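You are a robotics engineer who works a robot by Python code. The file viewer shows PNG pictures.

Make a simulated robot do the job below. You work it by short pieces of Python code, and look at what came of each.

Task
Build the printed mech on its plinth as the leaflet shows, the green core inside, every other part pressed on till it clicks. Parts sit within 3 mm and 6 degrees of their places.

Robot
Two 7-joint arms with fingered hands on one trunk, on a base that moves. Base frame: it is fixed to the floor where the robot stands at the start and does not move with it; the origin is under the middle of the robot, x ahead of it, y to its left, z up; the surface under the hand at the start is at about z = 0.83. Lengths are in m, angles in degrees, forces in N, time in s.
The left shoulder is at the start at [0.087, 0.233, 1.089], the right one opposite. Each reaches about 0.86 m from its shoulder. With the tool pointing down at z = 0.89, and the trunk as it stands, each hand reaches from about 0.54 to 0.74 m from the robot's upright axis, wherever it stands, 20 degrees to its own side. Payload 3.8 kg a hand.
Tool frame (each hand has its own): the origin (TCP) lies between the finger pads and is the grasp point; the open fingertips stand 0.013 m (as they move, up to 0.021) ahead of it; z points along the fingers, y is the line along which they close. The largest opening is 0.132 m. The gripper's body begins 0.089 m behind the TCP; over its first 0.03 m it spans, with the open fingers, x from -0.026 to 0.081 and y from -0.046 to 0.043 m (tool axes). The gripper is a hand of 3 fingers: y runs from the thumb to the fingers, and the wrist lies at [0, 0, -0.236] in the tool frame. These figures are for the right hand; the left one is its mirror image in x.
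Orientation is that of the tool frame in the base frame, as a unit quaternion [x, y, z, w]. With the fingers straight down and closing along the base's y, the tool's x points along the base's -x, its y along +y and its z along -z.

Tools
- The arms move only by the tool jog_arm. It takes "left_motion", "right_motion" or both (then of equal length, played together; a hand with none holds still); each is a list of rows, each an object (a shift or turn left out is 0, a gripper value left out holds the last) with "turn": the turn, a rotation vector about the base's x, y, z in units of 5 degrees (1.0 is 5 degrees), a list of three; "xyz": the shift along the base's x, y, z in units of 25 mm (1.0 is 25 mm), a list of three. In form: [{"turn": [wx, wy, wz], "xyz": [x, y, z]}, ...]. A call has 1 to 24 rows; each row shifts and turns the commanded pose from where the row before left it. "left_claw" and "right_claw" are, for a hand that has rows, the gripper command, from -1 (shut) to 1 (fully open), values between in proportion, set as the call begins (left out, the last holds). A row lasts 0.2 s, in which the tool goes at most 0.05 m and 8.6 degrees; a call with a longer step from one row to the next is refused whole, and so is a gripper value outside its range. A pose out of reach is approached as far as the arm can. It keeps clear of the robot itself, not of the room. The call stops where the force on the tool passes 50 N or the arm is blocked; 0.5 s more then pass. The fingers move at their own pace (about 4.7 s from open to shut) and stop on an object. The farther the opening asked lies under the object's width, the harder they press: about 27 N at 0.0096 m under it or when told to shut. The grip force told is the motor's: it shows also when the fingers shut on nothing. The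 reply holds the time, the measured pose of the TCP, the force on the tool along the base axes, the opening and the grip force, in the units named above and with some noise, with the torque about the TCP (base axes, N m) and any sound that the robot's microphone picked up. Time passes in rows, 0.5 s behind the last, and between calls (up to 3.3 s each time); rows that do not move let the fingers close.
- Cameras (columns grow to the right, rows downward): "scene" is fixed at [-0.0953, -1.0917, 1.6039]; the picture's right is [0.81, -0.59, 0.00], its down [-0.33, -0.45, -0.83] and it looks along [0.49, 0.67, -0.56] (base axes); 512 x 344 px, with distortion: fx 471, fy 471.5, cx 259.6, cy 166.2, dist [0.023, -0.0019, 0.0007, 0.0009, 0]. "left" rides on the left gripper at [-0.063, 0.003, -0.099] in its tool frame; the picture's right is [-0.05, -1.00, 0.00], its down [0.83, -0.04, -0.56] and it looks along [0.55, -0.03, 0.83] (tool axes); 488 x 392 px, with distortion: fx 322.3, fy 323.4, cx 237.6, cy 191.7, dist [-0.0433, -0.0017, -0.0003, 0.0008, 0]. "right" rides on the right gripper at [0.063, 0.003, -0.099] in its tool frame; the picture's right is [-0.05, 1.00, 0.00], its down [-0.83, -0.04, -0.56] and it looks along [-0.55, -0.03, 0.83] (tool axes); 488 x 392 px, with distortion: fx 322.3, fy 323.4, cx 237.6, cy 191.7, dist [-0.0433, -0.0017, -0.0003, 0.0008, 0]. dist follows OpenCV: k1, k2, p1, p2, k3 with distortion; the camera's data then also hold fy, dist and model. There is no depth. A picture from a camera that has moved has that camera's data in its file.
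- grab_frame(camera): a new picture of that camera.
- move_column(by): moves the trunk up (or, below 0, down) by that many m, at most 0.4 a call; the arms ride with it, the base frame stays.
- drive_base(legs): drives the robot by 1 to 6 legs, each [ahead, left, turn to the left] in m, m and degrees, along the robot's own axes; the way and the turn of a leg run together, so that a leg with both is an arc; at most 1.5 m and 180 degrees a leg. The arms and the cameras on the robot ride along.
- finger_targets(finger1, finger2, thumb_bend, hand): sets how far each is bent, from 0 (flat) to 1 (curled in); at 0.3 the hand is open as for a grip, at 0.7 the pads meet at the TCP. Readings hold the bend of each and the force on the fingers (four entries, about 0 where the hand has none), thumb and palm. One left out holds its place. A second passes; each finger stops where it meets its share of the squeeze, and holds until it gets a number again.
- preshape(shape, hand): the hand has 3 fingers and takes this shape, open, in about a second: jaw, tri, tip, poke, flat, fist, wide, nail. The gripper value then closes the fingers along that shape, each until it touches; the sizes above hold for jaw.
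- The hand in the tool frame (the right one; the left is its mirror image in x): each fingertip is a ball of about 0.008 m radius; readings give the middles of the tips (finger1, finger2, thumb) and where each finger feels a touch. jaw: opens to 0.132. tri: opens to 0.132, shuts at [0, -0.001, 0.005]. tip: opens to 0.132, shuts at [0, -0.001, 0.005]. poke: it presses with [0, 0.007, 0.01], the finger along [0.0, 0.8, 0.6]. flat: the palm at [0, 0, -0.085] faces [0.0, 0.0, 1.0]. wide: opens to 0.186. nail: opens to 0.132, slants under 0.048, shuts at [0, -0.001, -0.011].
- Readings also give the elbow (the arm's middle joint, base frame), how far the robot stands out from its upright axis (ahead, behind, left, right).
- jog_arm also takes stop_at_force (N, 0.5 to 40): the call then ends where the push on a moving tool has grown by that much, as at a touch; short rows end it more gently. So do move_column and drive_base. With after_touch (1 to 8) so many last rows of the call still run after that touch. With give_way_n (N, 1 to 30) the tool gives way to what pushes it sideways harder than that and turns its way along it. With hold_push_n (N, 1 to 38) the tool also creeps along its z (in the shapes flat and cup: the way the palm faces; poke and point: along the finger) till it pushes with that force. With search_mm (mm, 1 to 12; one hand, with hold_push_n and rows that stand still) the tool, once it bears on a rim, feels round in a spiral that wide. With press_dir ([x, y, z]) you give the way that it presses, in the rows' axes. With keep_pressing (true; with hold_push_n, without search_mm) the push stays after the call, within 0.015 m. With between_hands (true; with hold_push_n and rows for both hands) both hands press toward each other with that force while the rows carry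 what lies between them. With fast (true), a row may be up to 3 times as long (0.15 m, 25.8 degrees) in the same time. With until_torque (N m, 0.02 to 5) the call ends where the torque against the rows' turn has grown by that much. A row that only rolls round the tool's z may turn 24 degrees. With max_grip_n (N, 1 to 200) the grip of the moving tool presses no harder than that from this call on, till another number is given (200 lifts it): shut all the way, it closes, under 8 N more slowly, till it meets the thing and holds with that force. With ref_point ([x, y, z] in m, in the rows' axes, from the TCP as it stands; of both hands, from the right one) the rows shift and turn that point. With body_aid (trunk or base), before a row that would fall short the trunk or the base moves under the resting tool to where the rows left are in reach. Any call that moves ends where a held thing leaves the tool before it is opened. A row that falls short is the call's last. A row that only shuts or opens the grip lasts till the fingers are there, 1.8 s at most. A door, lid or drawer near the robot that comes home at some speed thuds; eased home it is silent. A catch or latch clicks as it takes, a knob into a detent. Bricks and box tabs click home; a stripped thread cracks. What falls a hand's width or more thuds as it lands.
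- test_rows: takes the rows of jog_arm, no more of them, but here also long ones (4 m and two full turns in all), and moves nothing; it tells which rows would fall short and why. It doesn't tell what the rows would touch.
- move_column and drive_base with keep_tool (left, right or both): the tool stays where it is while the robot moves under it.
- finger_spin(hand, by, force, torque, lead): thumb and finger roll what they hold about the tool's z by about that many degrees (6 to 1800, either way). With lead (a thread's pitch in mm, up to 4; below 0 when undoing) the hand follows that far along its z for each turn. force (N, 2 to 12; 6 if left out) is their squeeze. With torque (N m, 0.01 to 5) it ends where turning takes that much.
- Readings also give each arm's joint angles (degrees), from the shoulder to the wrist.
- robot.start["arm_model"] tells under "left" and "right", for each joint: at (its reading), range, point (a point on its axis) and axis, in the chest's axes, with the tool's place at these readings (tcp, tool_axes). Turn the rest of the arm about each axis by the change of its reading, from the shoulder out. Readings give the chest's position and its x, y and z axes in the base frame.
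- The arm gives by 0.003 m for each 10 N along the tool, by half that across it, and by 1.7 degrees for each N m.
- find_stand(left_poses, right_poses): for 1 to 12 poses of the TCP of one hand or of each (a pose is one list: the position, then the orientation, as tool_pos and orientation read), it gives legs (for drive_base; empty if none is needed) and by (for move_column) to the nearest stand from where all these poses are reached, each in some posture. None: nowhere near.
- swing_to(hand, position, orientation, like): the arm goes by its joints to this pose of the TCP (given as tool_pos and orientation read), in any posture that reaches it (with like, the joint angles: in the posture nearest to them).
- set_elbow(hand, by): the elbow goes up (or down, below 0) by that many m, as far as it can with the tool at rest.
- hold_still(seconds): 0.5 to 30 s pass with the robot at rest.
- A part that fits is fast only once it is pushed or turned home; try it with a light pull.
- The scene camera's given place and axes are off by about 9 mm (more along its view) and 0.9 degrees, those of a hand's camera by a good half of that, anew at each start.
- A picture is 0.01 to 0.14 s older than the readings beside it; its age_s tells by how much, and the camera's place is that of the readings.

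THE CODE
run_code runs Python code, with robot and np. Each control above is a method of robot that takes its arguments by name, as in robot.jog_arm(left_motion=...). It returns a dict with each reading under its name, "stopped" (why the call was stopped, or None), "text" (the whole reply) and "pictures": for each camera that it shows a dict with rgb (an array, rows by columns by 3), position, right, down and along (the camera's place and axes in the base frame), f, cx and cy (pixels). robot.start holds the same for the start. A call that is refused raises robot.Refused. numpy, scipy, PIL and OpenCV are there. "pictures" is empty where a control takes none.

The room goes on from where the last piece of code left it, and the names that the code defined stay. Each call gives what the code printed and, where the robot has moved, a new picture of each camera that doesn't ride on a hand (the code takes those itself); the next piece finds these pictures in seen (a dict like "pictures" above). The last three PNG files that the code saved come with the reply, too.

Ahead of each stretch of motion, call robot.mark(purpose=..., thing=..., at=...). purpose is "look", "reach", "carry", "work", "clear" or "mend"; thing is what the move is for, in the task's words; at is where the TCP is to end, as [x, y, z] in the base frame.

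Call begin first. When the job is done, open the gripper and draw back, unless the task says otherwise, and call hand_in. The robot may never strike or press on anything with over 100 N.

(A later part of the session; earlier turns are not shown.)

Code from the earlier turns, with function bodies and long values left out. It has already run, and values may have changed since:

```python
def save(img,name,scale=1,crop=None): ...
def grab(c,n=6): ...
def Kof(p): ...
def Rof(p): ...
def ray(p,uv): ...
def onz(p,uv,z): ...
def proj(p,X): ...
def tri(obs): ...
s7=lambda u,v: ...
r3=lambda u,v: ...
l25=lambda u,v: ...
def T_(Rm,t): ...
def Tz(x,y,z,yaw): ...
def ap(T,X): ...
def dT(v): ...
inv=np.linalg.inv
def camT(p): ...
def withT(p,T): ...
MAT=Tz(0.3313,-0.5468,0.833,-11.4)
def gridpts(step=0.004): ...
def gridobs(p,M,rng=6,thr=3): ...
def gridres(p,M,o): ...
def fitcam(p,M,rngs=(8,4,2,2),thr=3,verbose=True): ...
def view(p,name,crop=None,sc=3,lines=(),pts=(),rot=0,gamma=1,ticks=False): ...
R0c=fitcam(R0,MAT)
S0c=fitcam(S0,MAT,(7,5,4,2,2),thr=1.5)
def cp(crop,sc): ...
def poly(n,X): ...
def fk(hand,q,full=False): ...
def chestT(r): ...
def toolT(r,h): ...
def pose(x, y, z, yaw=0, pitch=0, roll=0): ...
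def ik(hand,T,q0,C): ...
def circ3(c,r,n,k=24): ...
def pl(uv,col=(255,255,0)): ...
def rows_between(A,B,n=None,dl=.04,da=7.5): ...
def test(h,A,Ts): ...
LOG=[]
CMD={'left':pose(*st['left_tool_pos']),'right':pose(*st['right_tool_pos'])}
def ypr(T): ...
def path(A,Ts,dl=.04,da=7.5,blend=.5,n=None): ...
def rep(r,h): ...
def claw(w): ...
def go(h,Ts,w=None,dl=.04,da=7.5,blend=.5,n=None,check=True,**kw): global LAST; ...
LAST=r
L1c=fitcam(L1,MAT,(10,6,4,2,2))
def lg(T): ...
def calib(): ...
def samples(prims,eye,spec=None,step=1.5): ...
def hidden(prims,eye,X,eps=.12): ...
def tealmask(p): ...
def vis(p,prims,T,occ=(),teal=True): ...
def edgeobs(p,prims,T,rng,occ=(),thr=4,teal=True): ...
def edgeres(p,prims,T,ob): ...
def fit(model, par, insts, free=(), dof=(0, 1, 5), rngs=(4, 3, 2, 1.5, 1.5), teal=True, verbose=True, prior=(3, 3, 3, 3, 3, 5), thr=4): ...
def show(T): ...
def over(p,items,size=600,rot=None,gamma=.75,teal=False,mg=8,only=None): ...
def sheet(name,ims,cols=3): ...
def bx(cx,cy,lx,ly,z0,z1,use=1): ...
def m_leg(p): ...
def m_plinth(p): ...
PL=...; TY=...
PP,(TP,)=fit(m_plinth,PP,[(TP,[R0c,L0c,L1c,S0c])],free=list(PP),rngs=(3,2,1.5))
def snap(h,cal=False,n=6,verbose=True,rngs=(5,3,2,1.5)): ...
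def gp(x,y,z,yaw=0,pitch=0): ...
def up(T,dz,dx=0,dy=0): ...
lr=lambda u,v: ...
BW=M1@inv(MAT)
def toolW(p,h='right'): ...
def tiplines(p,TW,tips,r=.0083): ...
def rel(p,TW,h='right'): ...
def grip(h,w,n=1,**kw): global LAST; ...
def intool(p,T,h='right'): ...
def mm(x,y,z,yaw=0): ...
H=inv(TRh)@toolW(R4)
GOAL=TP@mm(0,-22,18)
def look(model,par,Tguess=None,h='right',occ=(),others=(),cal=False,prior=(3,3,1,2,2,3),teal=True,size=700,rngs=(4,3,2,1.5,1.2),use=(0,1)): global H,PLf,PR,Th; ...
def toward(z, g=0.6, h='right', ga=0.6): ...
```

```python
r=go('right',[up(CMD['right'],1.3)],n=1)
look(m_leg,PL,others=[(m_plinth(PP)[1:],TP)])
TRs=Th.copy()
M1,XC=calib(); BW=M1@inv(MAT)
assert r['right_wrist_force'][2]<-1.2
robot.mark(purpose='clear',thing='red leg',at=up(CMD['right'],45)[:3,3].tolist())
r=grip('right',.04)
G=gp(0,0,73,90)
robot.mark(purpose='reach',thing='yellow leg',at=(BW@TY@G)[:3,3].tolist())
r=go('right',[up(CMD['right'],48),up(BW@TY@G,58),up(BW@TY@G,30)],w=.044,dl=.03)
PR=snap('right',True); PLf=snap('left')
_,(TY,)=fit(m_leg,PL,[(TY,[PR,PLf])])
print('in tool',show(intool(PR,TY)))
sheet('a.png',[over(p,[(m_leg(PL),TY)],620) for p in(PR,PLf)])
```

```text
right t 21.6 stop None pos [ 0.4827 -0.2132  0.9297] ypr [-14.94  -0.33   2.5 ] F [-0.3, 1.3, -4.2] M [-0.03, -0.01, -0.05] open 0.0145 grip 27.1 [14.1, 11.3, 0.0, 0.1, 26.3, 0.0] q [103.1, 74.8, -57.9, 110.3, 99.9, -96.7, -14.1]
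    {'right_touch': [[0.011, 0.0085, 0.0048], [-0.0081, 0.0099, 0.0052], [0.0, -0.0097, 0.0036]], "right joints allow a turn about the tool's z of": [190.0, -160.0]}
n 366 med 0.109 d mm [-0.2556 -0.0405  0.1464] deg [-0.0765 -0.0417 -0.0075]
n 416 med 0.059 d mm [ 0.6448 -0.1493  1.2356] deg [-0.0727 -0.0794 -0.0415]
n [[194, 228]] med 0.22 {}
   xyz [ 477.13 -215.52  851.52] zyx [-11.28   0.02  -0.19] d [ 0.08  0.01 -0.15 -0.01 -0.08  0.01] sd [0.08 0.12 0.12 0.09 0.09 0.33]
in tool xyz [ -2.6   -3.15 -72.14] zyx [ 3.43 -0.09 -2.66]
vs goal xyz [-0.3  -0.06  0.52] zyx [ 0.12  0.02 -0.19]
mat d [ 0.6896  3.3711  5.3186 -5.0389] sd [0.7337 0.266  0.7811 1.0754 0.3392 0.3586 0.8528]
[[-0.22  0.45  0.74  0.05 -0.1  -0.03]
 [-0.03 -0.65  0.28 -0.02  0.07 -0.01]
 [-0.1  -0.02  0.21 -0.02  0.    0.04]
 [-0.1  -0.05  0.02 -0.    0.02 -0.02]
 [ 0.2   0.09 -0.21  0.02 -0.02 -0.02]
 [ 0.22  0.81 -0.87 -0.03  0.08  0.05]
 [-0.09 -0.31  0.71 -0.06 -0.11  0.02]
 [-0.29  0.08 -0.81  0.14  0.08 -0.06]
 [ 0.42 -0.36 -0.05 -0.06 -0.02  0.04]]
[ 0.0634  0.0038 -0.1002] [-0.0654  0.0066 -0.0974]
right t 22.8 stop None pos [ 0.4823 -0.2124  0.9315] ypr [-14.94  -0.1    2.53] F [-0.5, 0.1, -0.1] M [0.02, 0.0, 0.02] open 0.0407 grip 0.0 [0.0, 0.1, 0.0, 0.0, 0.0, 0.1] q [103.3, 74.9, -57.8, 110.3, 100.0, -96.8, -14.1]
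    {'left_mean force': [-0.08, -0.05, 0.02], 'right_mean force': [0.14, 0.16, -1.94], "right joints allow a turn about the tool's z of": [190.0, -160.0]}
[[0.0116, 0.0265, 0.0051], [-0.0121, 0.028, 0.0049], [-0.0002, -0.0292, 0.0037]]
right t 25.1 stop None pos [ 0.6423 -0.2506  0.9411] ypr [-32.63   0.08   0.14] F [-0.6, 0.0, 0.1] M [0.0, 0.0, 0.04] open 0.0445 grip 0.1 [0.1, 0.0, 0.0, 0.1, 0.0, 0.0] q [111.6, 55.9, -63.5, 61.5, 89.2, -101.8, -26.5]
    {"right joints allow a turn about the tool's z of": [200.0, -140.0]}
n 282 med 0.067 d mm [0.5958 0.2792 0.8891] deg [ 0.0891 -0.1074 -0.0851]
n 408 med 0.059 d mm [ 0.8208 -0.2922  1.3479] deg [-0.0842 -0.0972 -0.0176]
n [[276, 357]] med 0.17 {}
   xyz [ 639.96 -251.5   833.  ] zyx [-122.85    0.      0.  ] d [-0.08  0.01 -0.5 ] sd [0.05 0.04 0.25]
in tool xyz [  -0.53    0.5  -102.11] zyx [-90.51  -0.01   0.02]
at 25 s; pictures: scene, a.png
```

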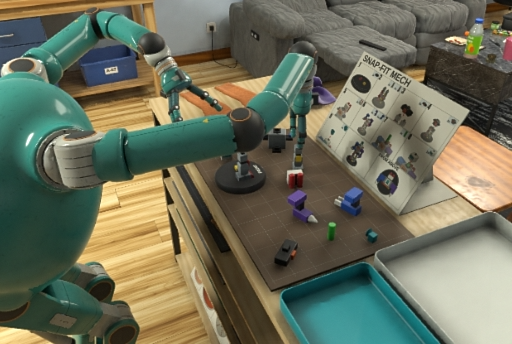

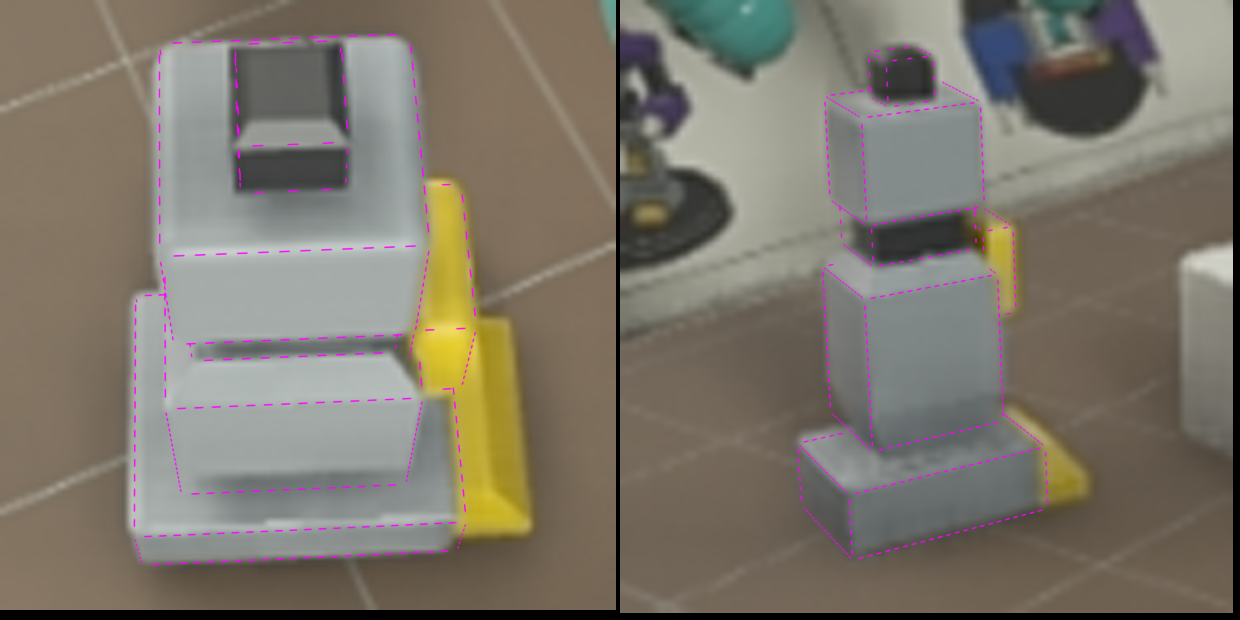

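```python
def pick(T,G,w,h='right',n=4,**kw):
    global PR
    r=go(h,[BW@T@G],w=w,n=n)
    PR=snap(h,True,verbose=False); e=lg(inv(toolW(PR,h))@T@G); print('grasp error (tool axes)',e[:3]*1000,np.degrees(e[3:]))
    e[3:5]=0
    r=go(h,[CMD[h]@dT(e*.7)]*2,w=0,n=1,check=False) if False else None
    rows=path(CMD[h],[CMD[h]@dT(e*.7)],n=1)+[{}]*5
    CMD[h]=CMD[h]@dT(e*.7)
    global LAST
    r=robot.jog_arm(**{h+'_motion':rows,h+'_claw':-1},**kw); LAST=r; rep(r,h); print(r[h+'_fingertips']); return r
r=pick(TY,G,.032)
GOAL=TP@mm(0,22,18.4)
look(m_leg,PL,TY,prior=(3,3,.5,2,2,5))
```

```text
right t 26.3 stop None pos [ 0.6435 -0.2486  0.9099] ypr [-32.99   0.11   0.03] F [-0.4, 0.8, -0.1] M [0.0, 0.0, -0.01] open 0.0314 grip 0.1 [0.0, 0.1, 0.1, 0.1, 0.0, 0.0] q [108.6, 55.8, -63.5, 63.1, 88.2, -99.1, -25.3]
    {"right joints allow a turn about the tool's z of": [190.0, -140.0]}
grasp error (tool axes) [-0.1396 -0.8338 -0.2389] [-0.0704  0.0329  0.0496]
right t 28.5 stop None pos [ 0.6424 -0.2501  0.9106] ypr [-32.99  -0.03   0.11] F [-0.8, 0.5, -0.5] M [-0.03, 0.0, 0.0] open 0.0171 grip 27.3 [11.2, 13.0, 0.0, 0.0, 25.2, 0.0] q [109.5, 56.4, -65.5, 63.4, 89.7, -98.2, -25.2]
    {'left_mean force': [0.09, 0.24, -0.06], 'right_mean force': [0.0, -0.03, 0.04], 'right_touch': [[0.0077, 0.0115, 0.0043], [-0.0113, 0.0093, 0.005], [0.0002, -0.011, 0.0026]], "right joints allow a turn about the tool's z of": [190.0, -140.0]}
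[[0.0118, 0.0156, 0.0053], [-0.0121, 0.015, 0.0047], [0.0003, -0.0172, 0.0031]]
n 220 med 0.064 d mm [ 0.5138  0.1398 -0.3976] deg [-0.0528 -0.1576 -0.0128]
n 405 med 0.061 d mm [ 0.6551 -0.3018  1.3207] deg [-0.0759 -0.0742 -0.0298]
n [[194, 275]] med 0.17 {}
   xyz [ 639.54 -253.41  834.42] zyx [-126.14   -0.98    0.22] d [ 1.83  0.68  1.42  0.2  -0.99 -3.29] sd [0.12 0.08 0.12 0.09 0.11 0.29]
in tool xyz [  0.88  -1.59 -71.33] zyx [-93.36  -0.95   0.21]
vs goal xyz [166.39 -49.11 -16.98] zyx [-114.74   -0.98    0.22]
at 29 s; pictures: scene, a.png
```

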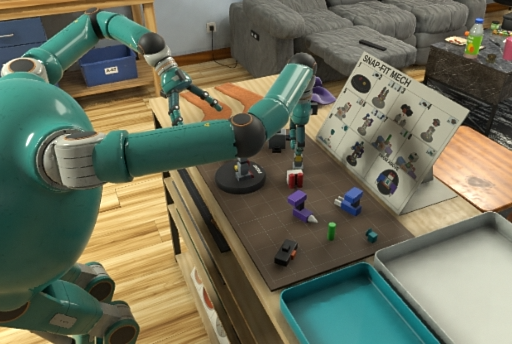

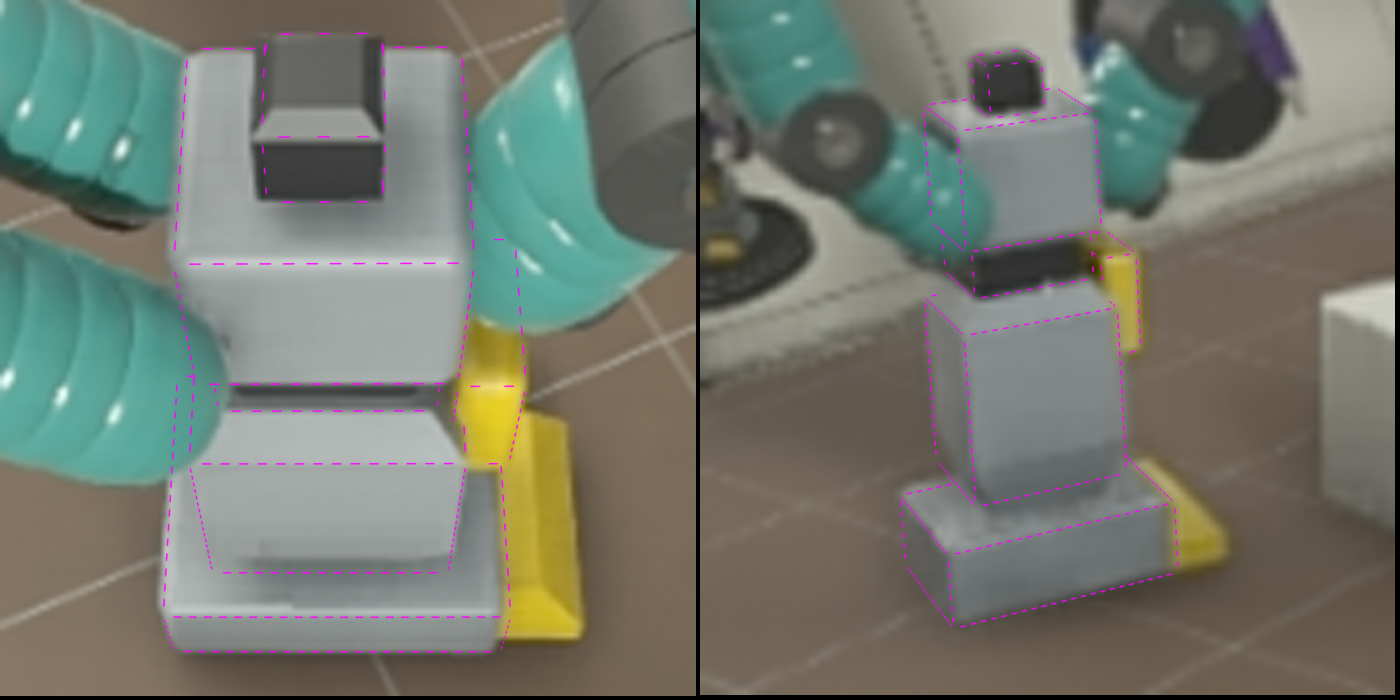

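```python
PL.update(fc=0,px=9,py=9,fx=36,fy=27.7)
robot.mark(purpose='carry',thing='yellow leg',at=(BW@GOAL@H)[:3,3].tolist())
r=go('right',[up(CMD['right'],52),BW@GOAL@mm(25,5,42,-12)@H,up(BW@GOAL@H,34),up(BW@GOAL@H,12)],dl=.03,da=8)
look(m_leg,PL,others=[(m_plinth(PP)[1:],TP)],occ=[(m_leg(PL),TRs)],cal=True)
_,(TP2,)=fit(lambda p:m_plinth(p),PP,[(TP,[PR,PLf],[(m_leg(PL),Th),(m_leg(PL),TRs)])])
_,(TRs,)=fit(m_leg,PL,[(TRs,[PR,PLf],[(m_leg(PL),Th)])],dof=range(6))
```

```text
right t 32.6 stop None pos [ 0.4878 -0.1686  0.9409] ypr [81.56 -0.16  1.04] F [-0.7, 0.6, 0.0] M [0.0, 0.01, 0.03] open 0.0171 grip 26.7 [10.9, 13.0, 0.0, 0.0, 24.9, 0.0] q [108.7, 65.9, -61.3, 105.9, 99.9, -100.4, -105.3]
    {'right_touch': [[0.0075, 0.0105, 0.0047], [-0.0114, 0.0102, 0.005], [-0.0007, -0.0109, 0.0032]], "right joints allow a turn about the tool's z of": [280.0, -60.0]}
n 152 med 0.1 d mm [-1.3128  0.4749  0.1925] deg [0.1396 0.1662 0.0493]
n 420 med 0.061 d mm [ 0.5536 -0.1082  1.3936] deg [0.0558 0.0123 0.0616]
n [[196, 251]] med 0.28 {}
   xyz [ 486.17 -170.44  864.11] zyx [-11.71  -0.33  -0.07] d [ 0.46  0.07 -0.05  0.08 -0.58 -0.26] sd [0.08 0.11 0.08 0.11 0.07 0.34]
in tool xyz [  0.92  -2.05 -71.37] zyx [-93.62  -1.53   0.3 ]
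vs goal xyz [-0.35  1.91 12.71] zyx [-0.31 -0.33 -0.07]
n [[27, 93]] med 0.18 {}
   xyz [ 481.51 -193.8   833.  ] zyx [-11.81   0.     0.  ] d [-0.3   0.09 -0.41] sd [0.19 0.11 0.62]
n [[130, 172]] med 0.23 {}
   xyz [ 477.29 -217.03  851.31] zyx [-11.17   0.14  -1.28] d [ 0.45 -1.45 -0.21 -1.09  0.12  0.11] sd [0.09 0.25 0.11 0.2  0.08 0.29]
at 33 s; pictures: scene, a.png
```

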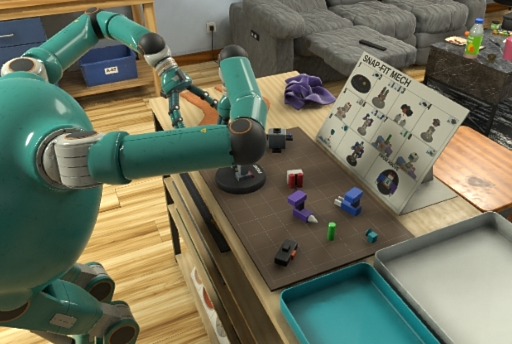

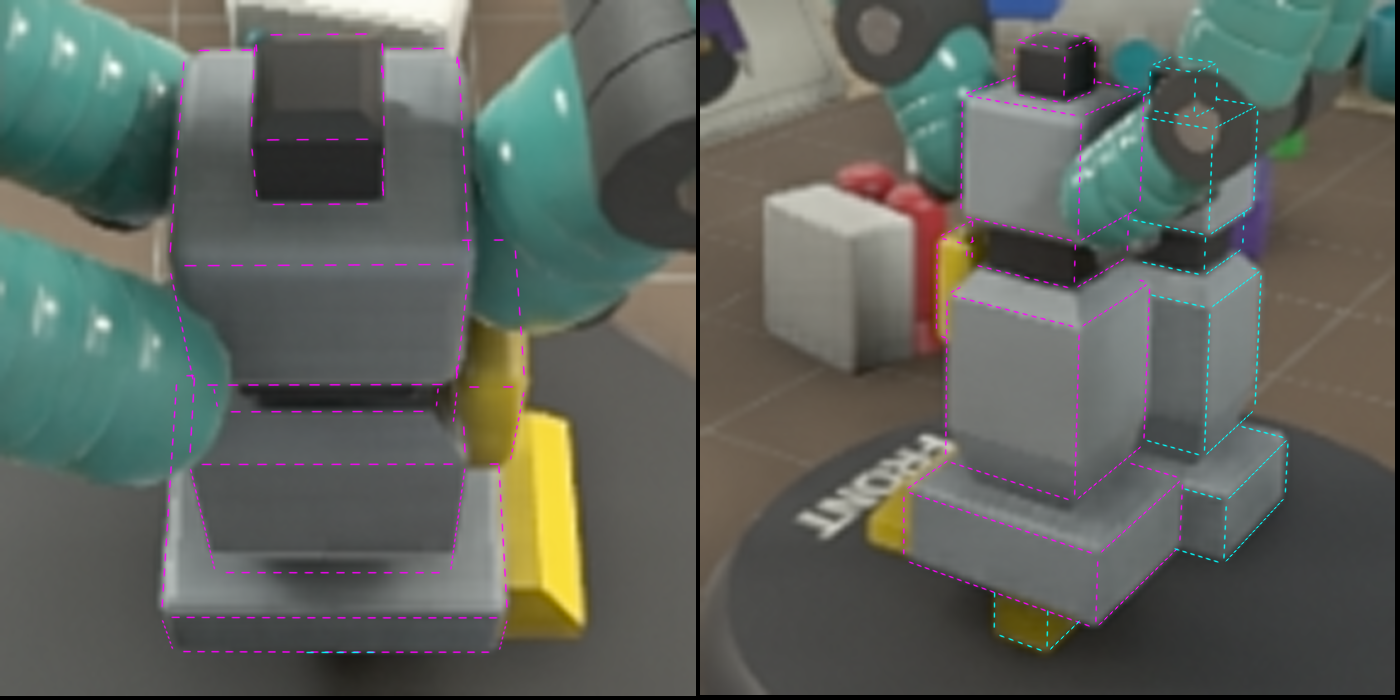

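```python
TRs=TP@mm(0,-22,18.4)
robot.mark(purpose='work',thing='yellow leg: press onto the plinth',at=(BW@GOAL@H)[:3,3].tolist())
def insert(z0,z1,n,f,h='right',g=.6,ga=.6):
    global LAST
    A=toward(z0,g,h,ga); B=toward(z1,g,h,ga)
    rows=rows_between(CMD[h],A,2)+rows_between(A,B,n)
    r=robot.jog_arm(**{h+'_motion':rows},stop_at_force=f); LAST=r; LOG.append(r['text'])
    CMD[h]=B if not r['stopped'] else toolT(r,h); rep(r,h); return r
r=insert(10.5,-1,5,6)
look(m_leg,PL,others=[(m_plinth(PP)[1:],TP)],occ=[(m_leg(PL),TRs)])
```

```text
right t 34.4 stop None pos [ 0.4878 -0.1701  0.9289] ypr [82.14 -0.3   0.87] F [0.0, 0.0, 3.5] M [-0.01, -0.01, 0.03] open 0.0171 grip 27.1 [11.1, 13.3, 0.1, 0.1, 25.4, 0.0] q [107.1, 66.1, -61.5, 106.5, 98.7, -99.2, -105.9]
    {'right_touch': [[0.0083, 0.0109, 0.0048], [-0.0107, 0.0099, 0.0048], [0.0, -0.0112, 0.0032]], "right joints allow a turn about the tool's z of": [280.0, -60.0]}
n 157 med 0.085 d mm [-1.2091 -0.5861  0.0589] deg [-0.1237  0.0932  0.1836]
n 411 med 0.056 d mm [ 0.5621 -0.2493  1.3012] deg [-0.1189  0.0039  0.1059]
n [[167, 259]] med 0.21 {}
   xyz [ 486.1  -173.29  852.25] zyx [-11.24  -0.45  -0.88] d [-0.05 -1.02  0.32 -0.94  0.04  0.05] sd [0.08 0.09 0.07 0.13 0.07 0.27]
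in tool xyz [ -0.09  -1.93 -71.05] zyx [-93.57  -1.49  -0.64]
vs goal xyz [ 0.15 -0.9   0.85] zyx [ 0.16 -0.45 -0.88]
at 34 s; pictures: scene, a.png
```

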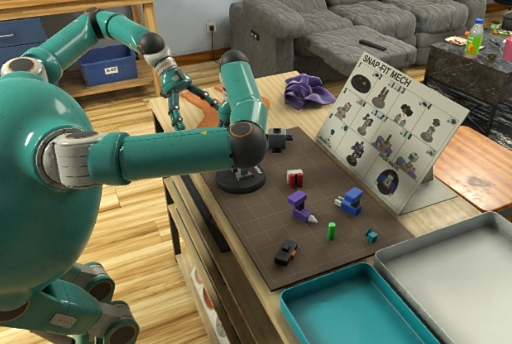

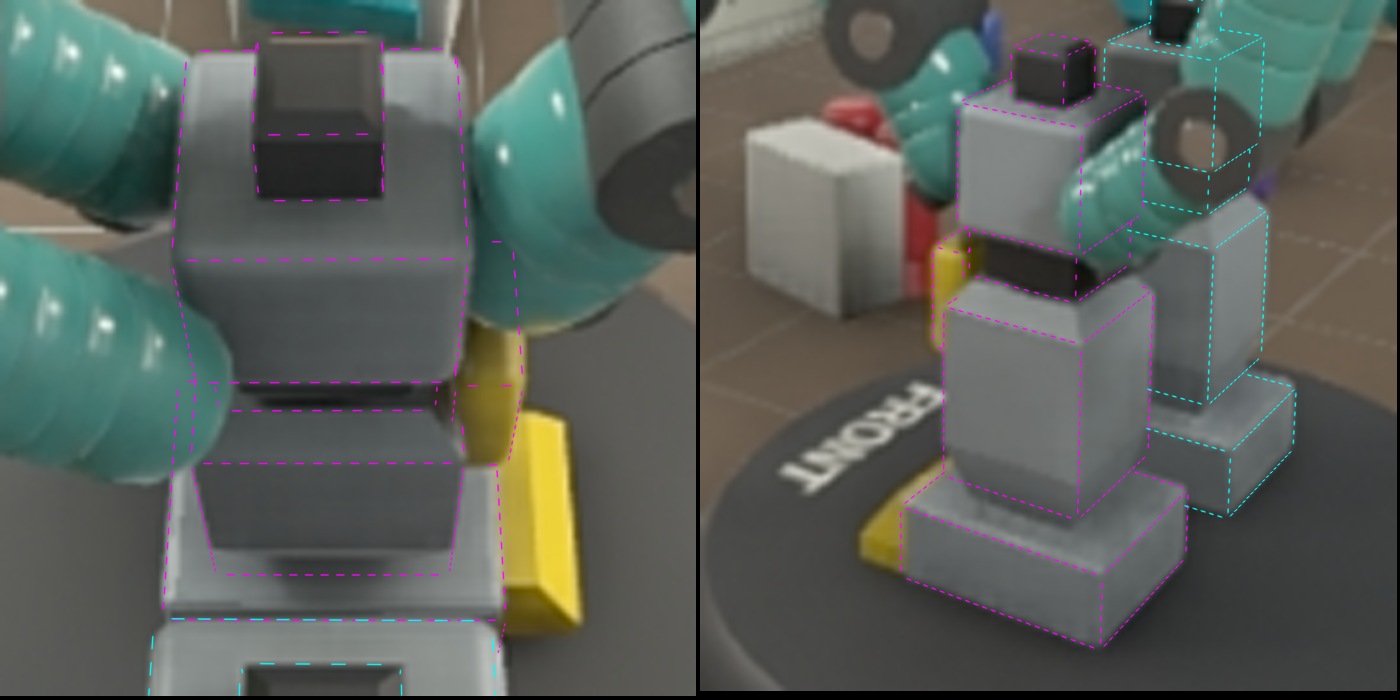

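```python
def press(d=4.5,h='right',f=16,n=4): return go(h,[up(CMD[h],-d)],n=n,stop_at_force=f)
def pull(h='right',F=2.5):
    fz=LAST[h+'_wrist_force'][2]
    return go(h,[up(CMD[h],(fz+F)*.54)],n=3)
r=press()
if r.get('heard'): r=pull()
look(m_leg,PL,others=[(m_plinth(PP)[1:],TP)],occ=[(m_leg(PL),TRs)])
# hips model from the pictures at hand
def m_hips(p): return [bx(0,0,p['x'],p['y'],0,p['z']),bx(p['pc'],0,p['px'],p['py'],p['z'],p['p1']),('b',p['x']/2,p['bx'],-p['by']/2,p['by']/2,p['b0'],p['b1'])]
poly('hips top',onz(R0c,[r3(1026,722),r3(1090,682),r3(1230,830),r3(1165,880)],.851))
PH=dict(x=28,y=66,z=18,pc=0,px=12,py=16,p1=27,bx=19,by=18,b0=2,b1=16)
view(R0c,'b.png',(65,80,165,180),10,gamma=.6,rot=2)
```

```text
right t 35.4 stop None pos [ 0.4889 -0.1708  0.9272] ypr [81.97  0.02  0.89] F [0.2, 0.0, 10.8] M [-0.01, 0.05, 0.0] open 0.0172 grip 27.3 [11.7, 14.3, 0.1, 0.0, 27.0, 0.0] q [106.9, 66.1, -61.5, 106.6, 98.4, -98.9, -106.1]
    {'right_touch': [[0.0082, 0.0109, 0.0043], [-0.0106, 0.0102, 0.0049], [0.0002, -0.0115, 0.0029]], "right joints allow a turn about the tool's z of": [280.0, -60.0], 'heard': 'snap'}
right t 36.1 stop None pos [ 0.4894 -0.1704  0.9258] ypr [82.14 -0.15  1.05] F [-2.2, 1.6, -0.4] M [-0.01, 0.05, 0.04] open 0.0169 grip 27.3 [11.0, 14.5, 0.0, 0.1, 24.4, 0.1] q [107.0, 66.0, -61.4, 106.3, 98.7, -99.3, -106.2]
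    {'right_touch': [[0.0084, 0.011, 0.0051], [-0.0104, 0.0091, 0.0048], [0.0003, -0.0103, 0.0031]], "right joints allow a turn about the tool's z of": [280.0, -60.0]}
n 157 med 0.091 d mm [-0.3224  0.7879 -2.0734] deg [0.0292 0.1372 0.0978]
n 416 med 0.065 d mm [ 0.4909 -0.4191  0.0164] deg [-0.1112 -0.0049  0.0706]
n [[140, 268]] med 0.23 {}
   xyz [ 486.25 -173.44  851.24] zyx [-11.7   -0.02  -0.76] d [-0.32  0.21 -0.29  0.13  0.27 -0.55] sd [0.09 0.19 0.07 0.18 0.07 0.32]
in tool xyz [  0.14  -1.63 -71.35] zyx [-94.12  -1.22  -0.5 ]
vs goal xyz [ 0.32 -1.01 -0.16] zyx [-0.3  -0.02 -0.76]
hips top c [ 0.3999 -0.5016  0.851 ] len [28.9859 63.5802 29.1912 64.024 ] ang [ -61.1 -150.   119.8   29.8]
at 36 s; pictures: scene, a.png, b.png
```

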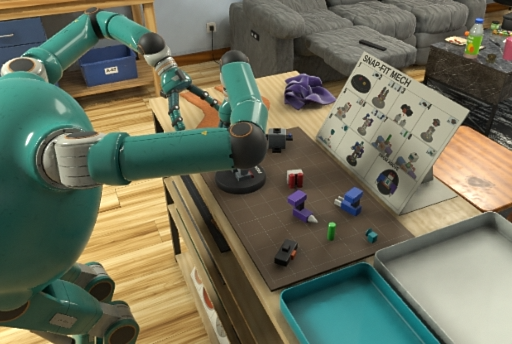

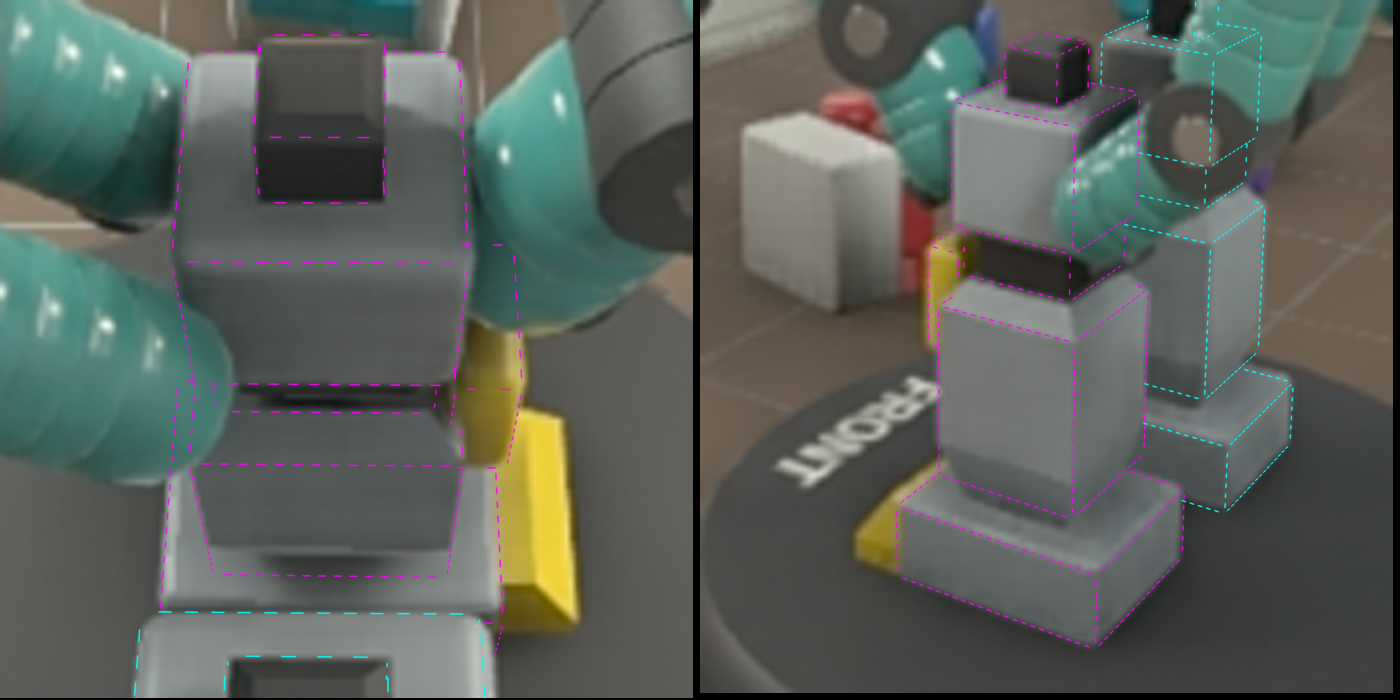

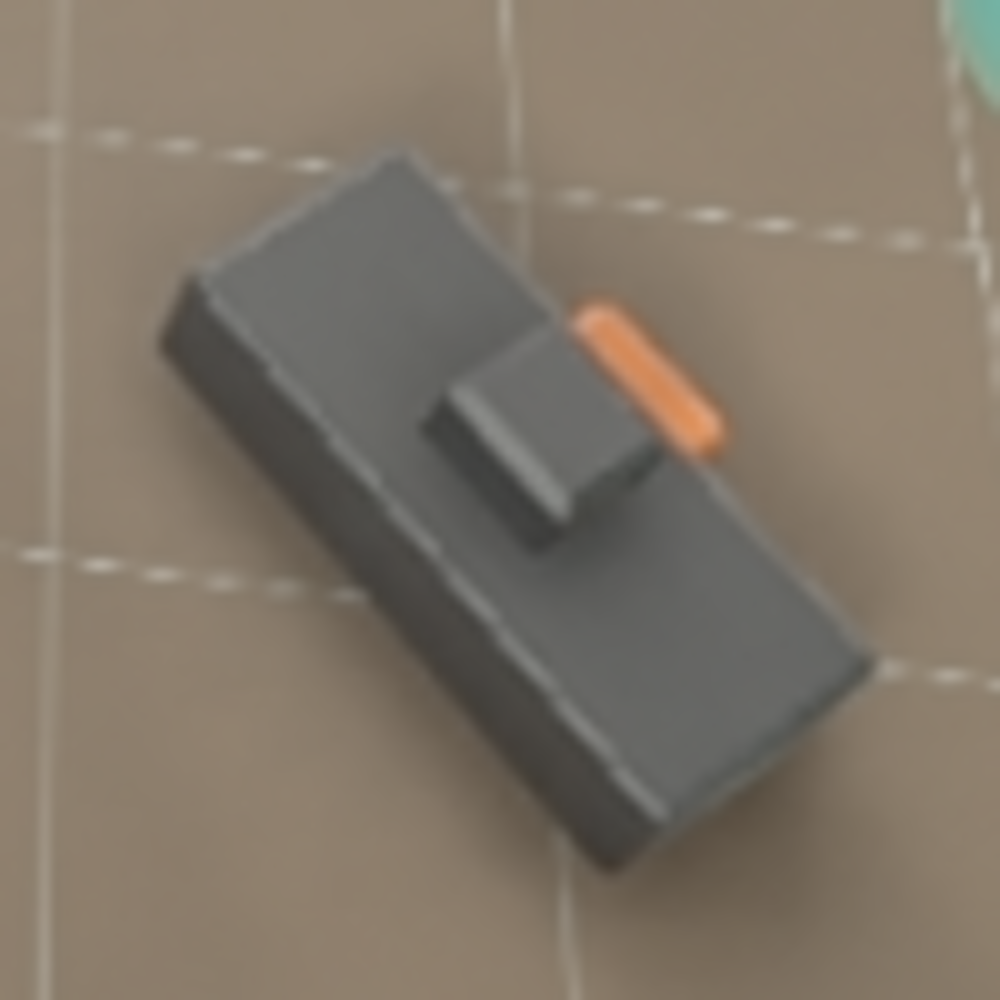

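```python
PH,(THp,)=fit(m_hips,PH,[(Tz(.3999,-.5016,.833,-60),[R0c,L1c,S0c])],free=list(PH),thr=2.5)
r=go('right',[up(CMD['right'],1.5)],n=1)
assert r['right_wrist_force'][2]<-1.2
TYs=TP@mm(0,22,18.4)
robot.mark(purpose='clear',thing='yellow leg',at=up(CMD['right'],45)[:3,3].tolist())
r=grip('right',.04)
G=gp(0,0,15.5,0)
robot.mark(purpose='reach',thing='hips',at=(BW@THp@G)[:3,3].tolist())
A=up(CMD['right'],50)
r=go('right',[A,pose(.46,-.30,.975,25),up(BW@THp@G,65),up(BW@THp@G,36)],w=.086,dl=.035,da=8.2)
PR=snap('right',True); PLf=snap('left')
PH,(THp,)=fit(m_hips,PH,[(THp,[PR,R0c,PLf,S0c])],free=list(PH),thr=2.5)
print('in tool',show(intool(PR,THp)))
sheet('a.png',[over(p,[(m_hips(PH),THp)],520,gamma=.6) for p in(PR,R0c,PLf)])
view(PLf,'l.png',sc=2.5,rot=2)
```

```text
n [[263, 184, 265]] med 0.14 {'x': 28.7, 'y': 66.5, 'z': 15.6, 'pc': -1.4, 'px': 15.5, 'py': 15.1, 'p1': 29.6, 'bx': 20.0, 'by': 15.3, 'b0': 1.5, 'b1': 16.5}
   xyz [ 400.43 -502.49  833.  ] zyx [-61.02   0.     0.  ] d [ 1.04  0.01 -1.02] sd [0.11 0.15 0.2 ]
right t 36.6 stop None pos [ 0.49   -0.1719  0.9273] ypr [82.05 -0.24  1.12] F [0.0, 1.5, -4.7] M [0.01, 0.04, -0.02] open 0.0169 grip 27.0 [10.1, 13.3, 0.0, 0.0, 24.3, 0.0] q [107.1, 66.0, -61.4, 106.1, 98.7, -99.5, -106.2]
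    {'right_touch': [[0.008, 0.0103, 0.0053], [-0.0109, 0.0098, 0.005], [-0.0002, -0.0116, 0.0029]], "right joints allow a turn about the tool's z of": [280.0, -60.0]}
right t 38.6 stop None pos [ 0.4908 -0.1699  0.9279] ypr [81.97 -0.15  1.04] F [0.5, -0.2, 0.4] M [0.02, 0.0, -0.01] open 0.0399 grip 0.0 [0.0, 0.0, 0.0, 0.0, 0.1, 0.0] q [107.0, 65.9, -61.4, 106.2, 98.5, -99.4, -106.2]
    {'left_mean force': [0.22, 0.01, -0.15], 'right_mean force': [-0.25, -0.01, -0.08], "right joints allow a turn about the tool's z of": [280.0, -60.0]}
[[0.0122, 0.0275, 0.005], [-0.0114, 0.0277, 0.0054], [0.0002, -0.0297, 0.0048]]
right t 43.2 stop None pos [ 0.4005 -0.498   0.8897] ypr [-61.34  -0.26  -0.02] F [-0.1, 0.3, 0.3] M [-0.01, -0.01, -0.01] open 0.0858 grip 0.0 [0.0, 0.0, 0.1, 0.0, 0.0, 0.0] q [86.1, 116.7, -68.5, 107.8, 107.6, -77.3, -14.9]
    {"right joints allow a turn about the tool's z of": [180.0, -150.0]}
n 191 med 0.055 d mm [-0.0607  0.5974 -0.0092] deg [ 0.002  -0.0025  0.0961]
n 445 med 0.065 d mm [-0.3796 -1.5508  0.2082] deg [-0.0947  0.0032  0.0765]
n [[204, 267, 182, 276]] med 0.15 {'x': 28.7, 'y': 66.8, 'z': 15.8, 'pc': -1.0, 'px': 15.7, 'py': 13.0, 'p1': 30.4, 'bx': 19.4, 'by': 16.5, 'b0': 0.9, 'b1': 17.5}
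   xyz [ 400.63 -502.23  833.  ] zyx [-60.96   0.     0.  ] d [-0.13  0.3   0.06] sd [0.08 0.09 0.12]
in tool xyz [  1.81   0.87 -51.71] zyx [ 0.17 -0.26 -0.03]
at 43 s; pictures: scene, a.png, l.png
```

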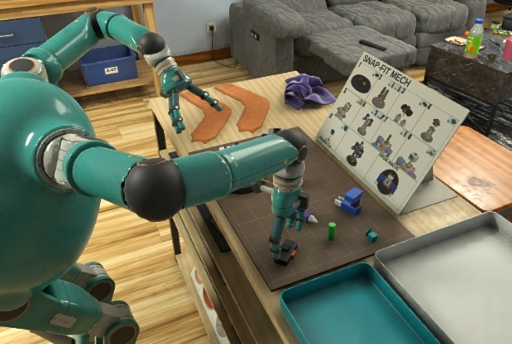

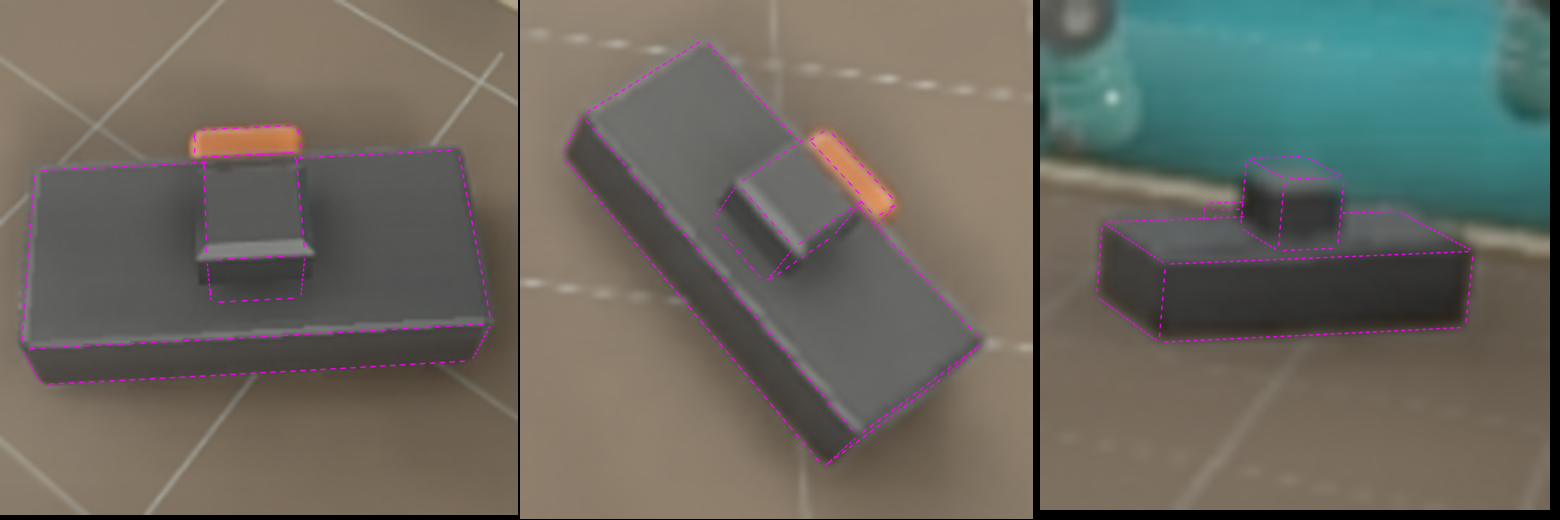

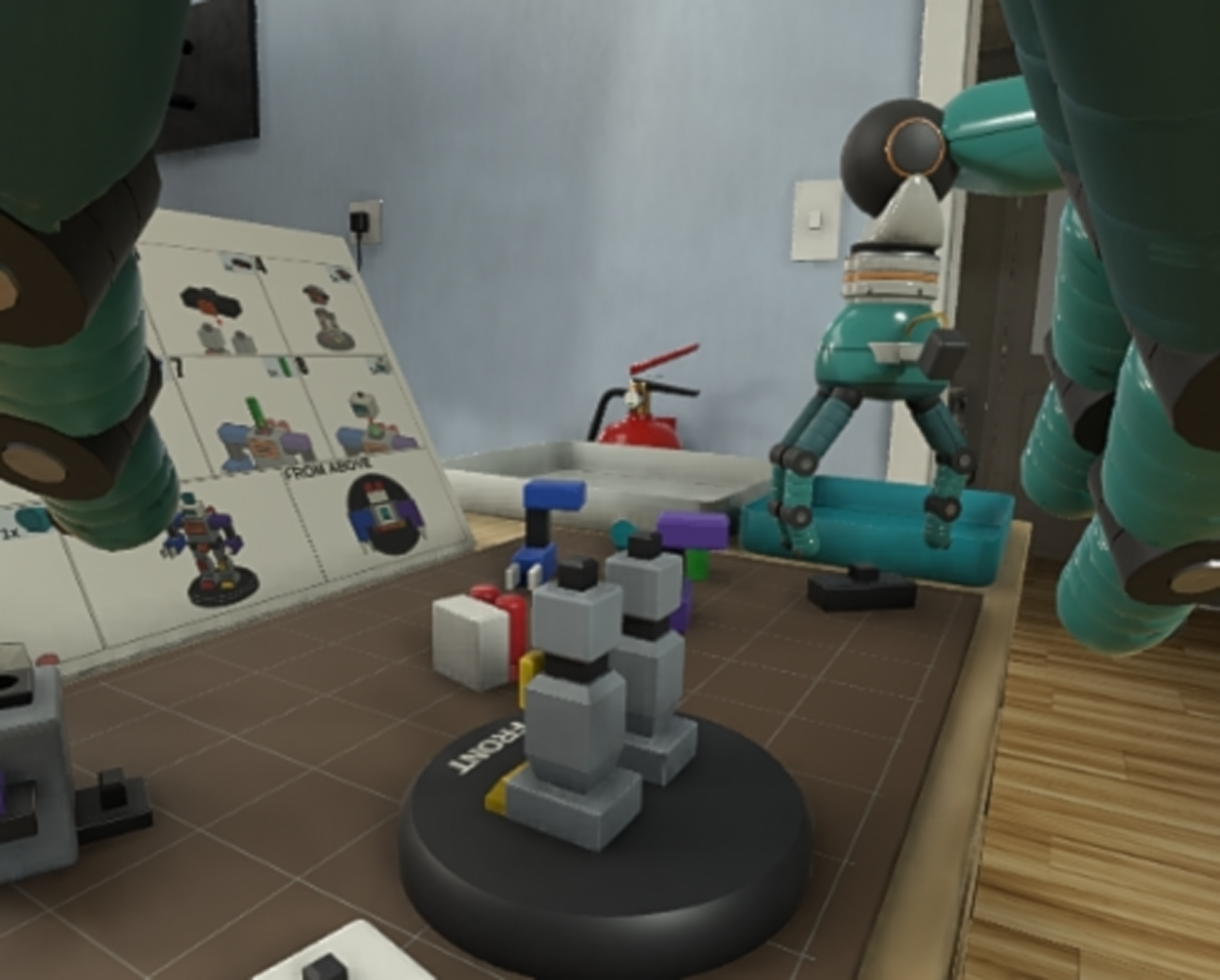

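```python
PH.update(z=19,pc=0,px=15,py=15,p1=28.5,b1=18,b0=2,x=28,y=66)
PH,(THp,)=fit(m_hips,PH,[(THp@mm(-1,0,0),[PR,R0c,PLf,S0c])],free=[k for k in PH if k not in('pc','px','py')],thr=2.5,rngs=(2,1.5,1.2))
sheet('b.png',[over(p,[(m_hips(PH),THp)],520,gamma=.6) for p in(PR,R0c,PLf)])
G=gp(0,0,16,0)
r=pick(THp,G,.078)
GOAL=TP@mm(0,0,18.4+78)
look(m_hips,PH,THp,prior=(3,3,.5,2,2,5))
```

```text
n [[201, 274, 179, 278]] med 0.15 {'x': 28.7, 'y': 67.1, 'z': 15.9, 'p1': 27.5, 'bx': 19.4, 'by': 16.0, 'b0': 0.8, 'b1': 17.6}
   xyz [ 400.42 -502.3   833.  ] zyx [-60.97   0.     0.  ] d [ 0.95 -0.22 -0.01] sd [0.08 0.08 0.11]
right t 44.5 stop None pos [ 0.402  -0.499   0.8537] ypr [-61.34  -0.22   0.14] F [0.8, -1.1, 0.3] M [0.03, 0.0, -0.02] open 0.0772 grip 0.0 [0.2, 0.0, 0.0, 0.1, 0.1, 0.0] q [83.0, 115.1, -70.9, 108.3, 105.6, -71.7, -14.4]
    {"right joints allow a turn about the tool's z of": [180.0, -150.0]}
grasp error (tool axes) [-0.7963  0.0959  0.0467] [ 0.0388 -0.1865 -0.118 ]
right t 45.8 stop None pos [ 0.4016 -0.4991  0.8537] ypr [-61.34  -0.22   0.14] F [0.4, -0.6, 0.1] M [-0.02, 0.01, 0.01] open 0.0612 grip 27.1 [12.4, 12.8, 0.0, 0.1, 25.2, 0.0] q [83.0, 114.9, -70.9, 108.0, 105.6, -71.7, -14.5]
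    {'left_mean force': [0.01, 0.15, 0.39], 'right_mean force': [-0.01, -0.1, -0.19], 'right_touch': [[0.0118, 0.0341, 0.0053], [-0.013, 0.0337, 0.0051], [0.0003, -0.0341, 0.0043]], "right joints allow a turn about the tool's z of": [180.0, -150.0]}
[[0.0122, 0.0386, 0.0055], [-0.011, 0.0384, 0.0056], [0.0008, -0.0401, 0.0037]]
n 143 med 0.06 d mm [ 0.7785  0.7478 -0.0514] deg [-0.0441 -0.0949 -0.0588]
n 435 med 0.063 d mm [-0.4808 -1.5611  0.1534] deg [-0.0992 -0.0005  0.0901]
n [[141, 105]] med 0.2 {}
   xyz [ 400.8  -502.34  834.16] zyx [-61.47  -1.24  -1.77] d [ 0.22  0.32  1.16 -1.77 -1.23 -0.52] sd [0.16 0.14 0.21 0.35 0.28 0.21]
in tool xyz [  0.08  -0.08 -14.73] zyx [-0.42 -1.41 -1.79]
vs goal xyz [ -18.45 -318.31  -95.24] zyx [-50.08  -1.24  -1.77]
at 46 s; pictures: scene, b.png, a.png
```

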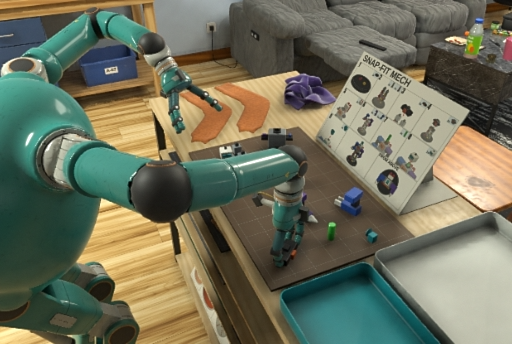

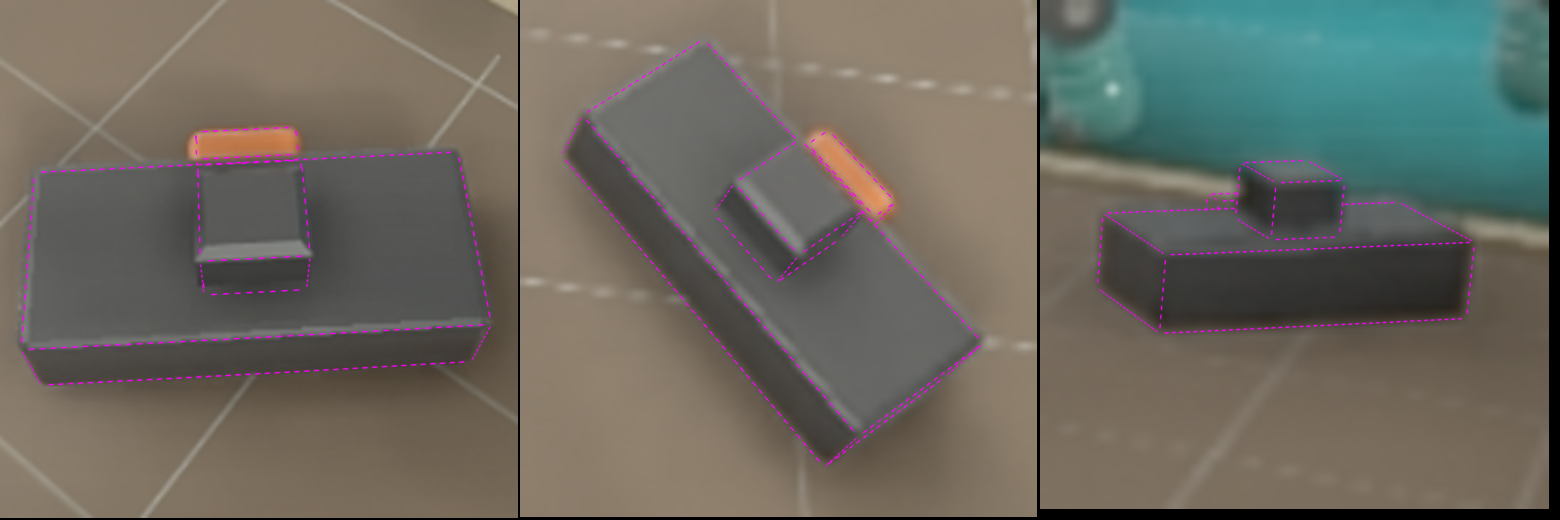

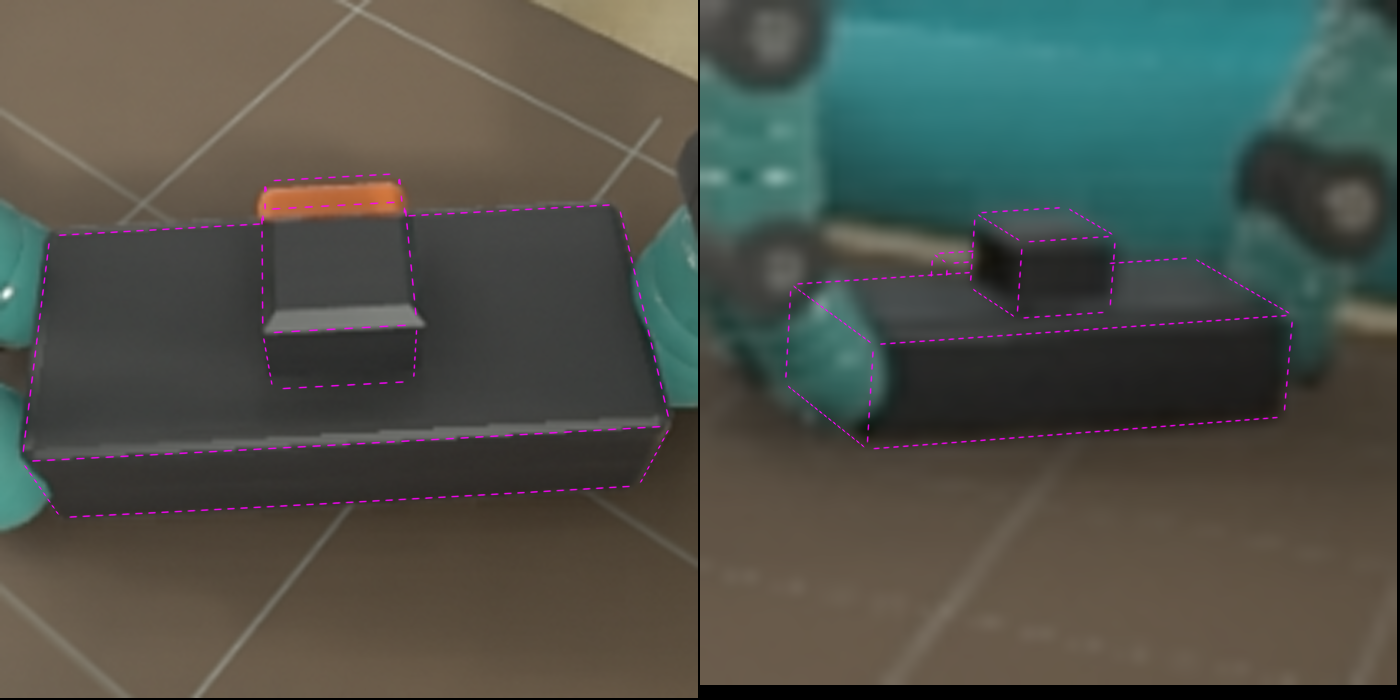

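```python
M1,XC=calib(); BW=M1@inv(MAT); H=inv(Th)@toolW(PR)
robot.mark(purpose='carry',thing='hips',at=(BW@GOAL@H)[:3,3].tolist())
r=go('right',[up(CMD['right'],90),BW@GOAL@mm(-10,-75,32,-8)@H,up(BW@GOAL@H,28),up(BW@GOAL@H,13)],dl=.035,da=8)
LEGS=[(m_leg(PL),TRs),(m_leg(PL),TYs)]
look(m_hips,PH,occ=LEGS,cal=True)
def m_legs(p): return [(b[0],b[1],b[2],b[3]+s,b[4]+s,b[5]+18.4,b[6]+18.4)+tuple(b[7:]) for s in(-22,22) for b in m_leg(p)]
_,(TP2,)=fit(m_legs,PL,[(TP,[PR,PLf],[(m_hips(PH),Th)])],rngs=(3,2,1.5))
view(PR,'r.png',sc=2.5,rot=2,gamma=.7); view(PLf,'l.png',(170,110,330,250),8,rot=2,gamma=.6)
```

```text
mat d [ 0.7467  3.2358  5.5104 -4.615 ] sd [0.2269 0.1264 0.5101 0.5741 0.1537 0.2969 0.4516]
[[-0.13  0.5   0.87  0.04 -0.12 -0.04]
 [ 0.03 -0.47  0.4  -0.04  0.04 -0.02]
 [-0.1  -0.21  0.15 -0.03  0.    0.03]
 [-0.11  0.04  0.05  0.01  0.02 -0.02]
 [ 0.2   0.19 -0.18  0.03 -0.02 -0.02]
 [ 0.32  1.03 -0.73 -0.04  0.06  0.03]
 [-0.01 -0.12  0.84 -0.07 -0.13  0.  ]
 [-0.15  0.17 -0.68  0.13  0.05 -0.08]
 [ 0.55 -0.27  0.08 -0.07 -0.05  0.03]
 [-0.48  0.47  0.81  0.12  0.07 -0.02]
 [ 0.15 -0.51 -1.04  0.09  0.05  0.08]
 [-0.06 -0.66  0.19 -0.18  0.11 -0.07]
 [-0.54  0.06 -0.21 -0.06 -0.03  0.07]
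 [ 0.33 -0.19 -0.53  0.09 -0.05  0.03]]
[ 0.0633  0.0036 -0.1005] [-0.0652  0.0068 -0.0975]
right t 49.1 stop None pos [ 0.4862 -0.1893  0.9624] ypr [-11.11  -1.56   1.81] F [0.4, 0.2, -0.5] M [0.01, -0.02, -0.01] open 0.0613 grip 27.3 [12.6, 13.0, 0.0, 0.1, 25.5, 0.1] q [110.4, 71.0, -61.3, 106.0, 103.9, -99.5, -16.3]
    {'right_touch': [[0.0116, 0.0334, 0.0058], [-0.0121, 0.0342, 0.0046], [-0.0002, -0.0337, 0.0035]], "right joints allow a turn about the tool's z of": [190.0, -150.0]}
n 460 med 0.135 d mm [-1.1717 -0.0597 -0.0826] deg [-0.0134  0.0885  0.0154]
n 444 med 0.058 d mm [-0.5066 -1.709   0.1606] deg [-0.1231 -0.0124  0.1134]
n [[143, 100]] med 0.18 {}
   xyz [ 482.56 -191.52  942.4 ] zyx [-10.77   1.03   1.5 ] d [-0.26  0.76 -0.1   1.42  0.88  0.48] sd [0.07 0.1  0.12 0.23 0.21 0.14]
in tool xyz [ -0.13   0.48 -14.54] zyx [ 0.06 -0.5  -0.39]
vs goal xyz [ 0.28  2.54 13.  ] zyx [0.63 1.03 1.5 ]
n [[433, 575]] med 0.3 {}
   xyz [ 482.74 -194.    833.  ] zyx [-12.18   0.     0.  ] d [ 0.94  0.14 -0.78] sd [0.03 0.04 0.09]
at 49 s; pictures: scene, a.png, r.png, l.png
```

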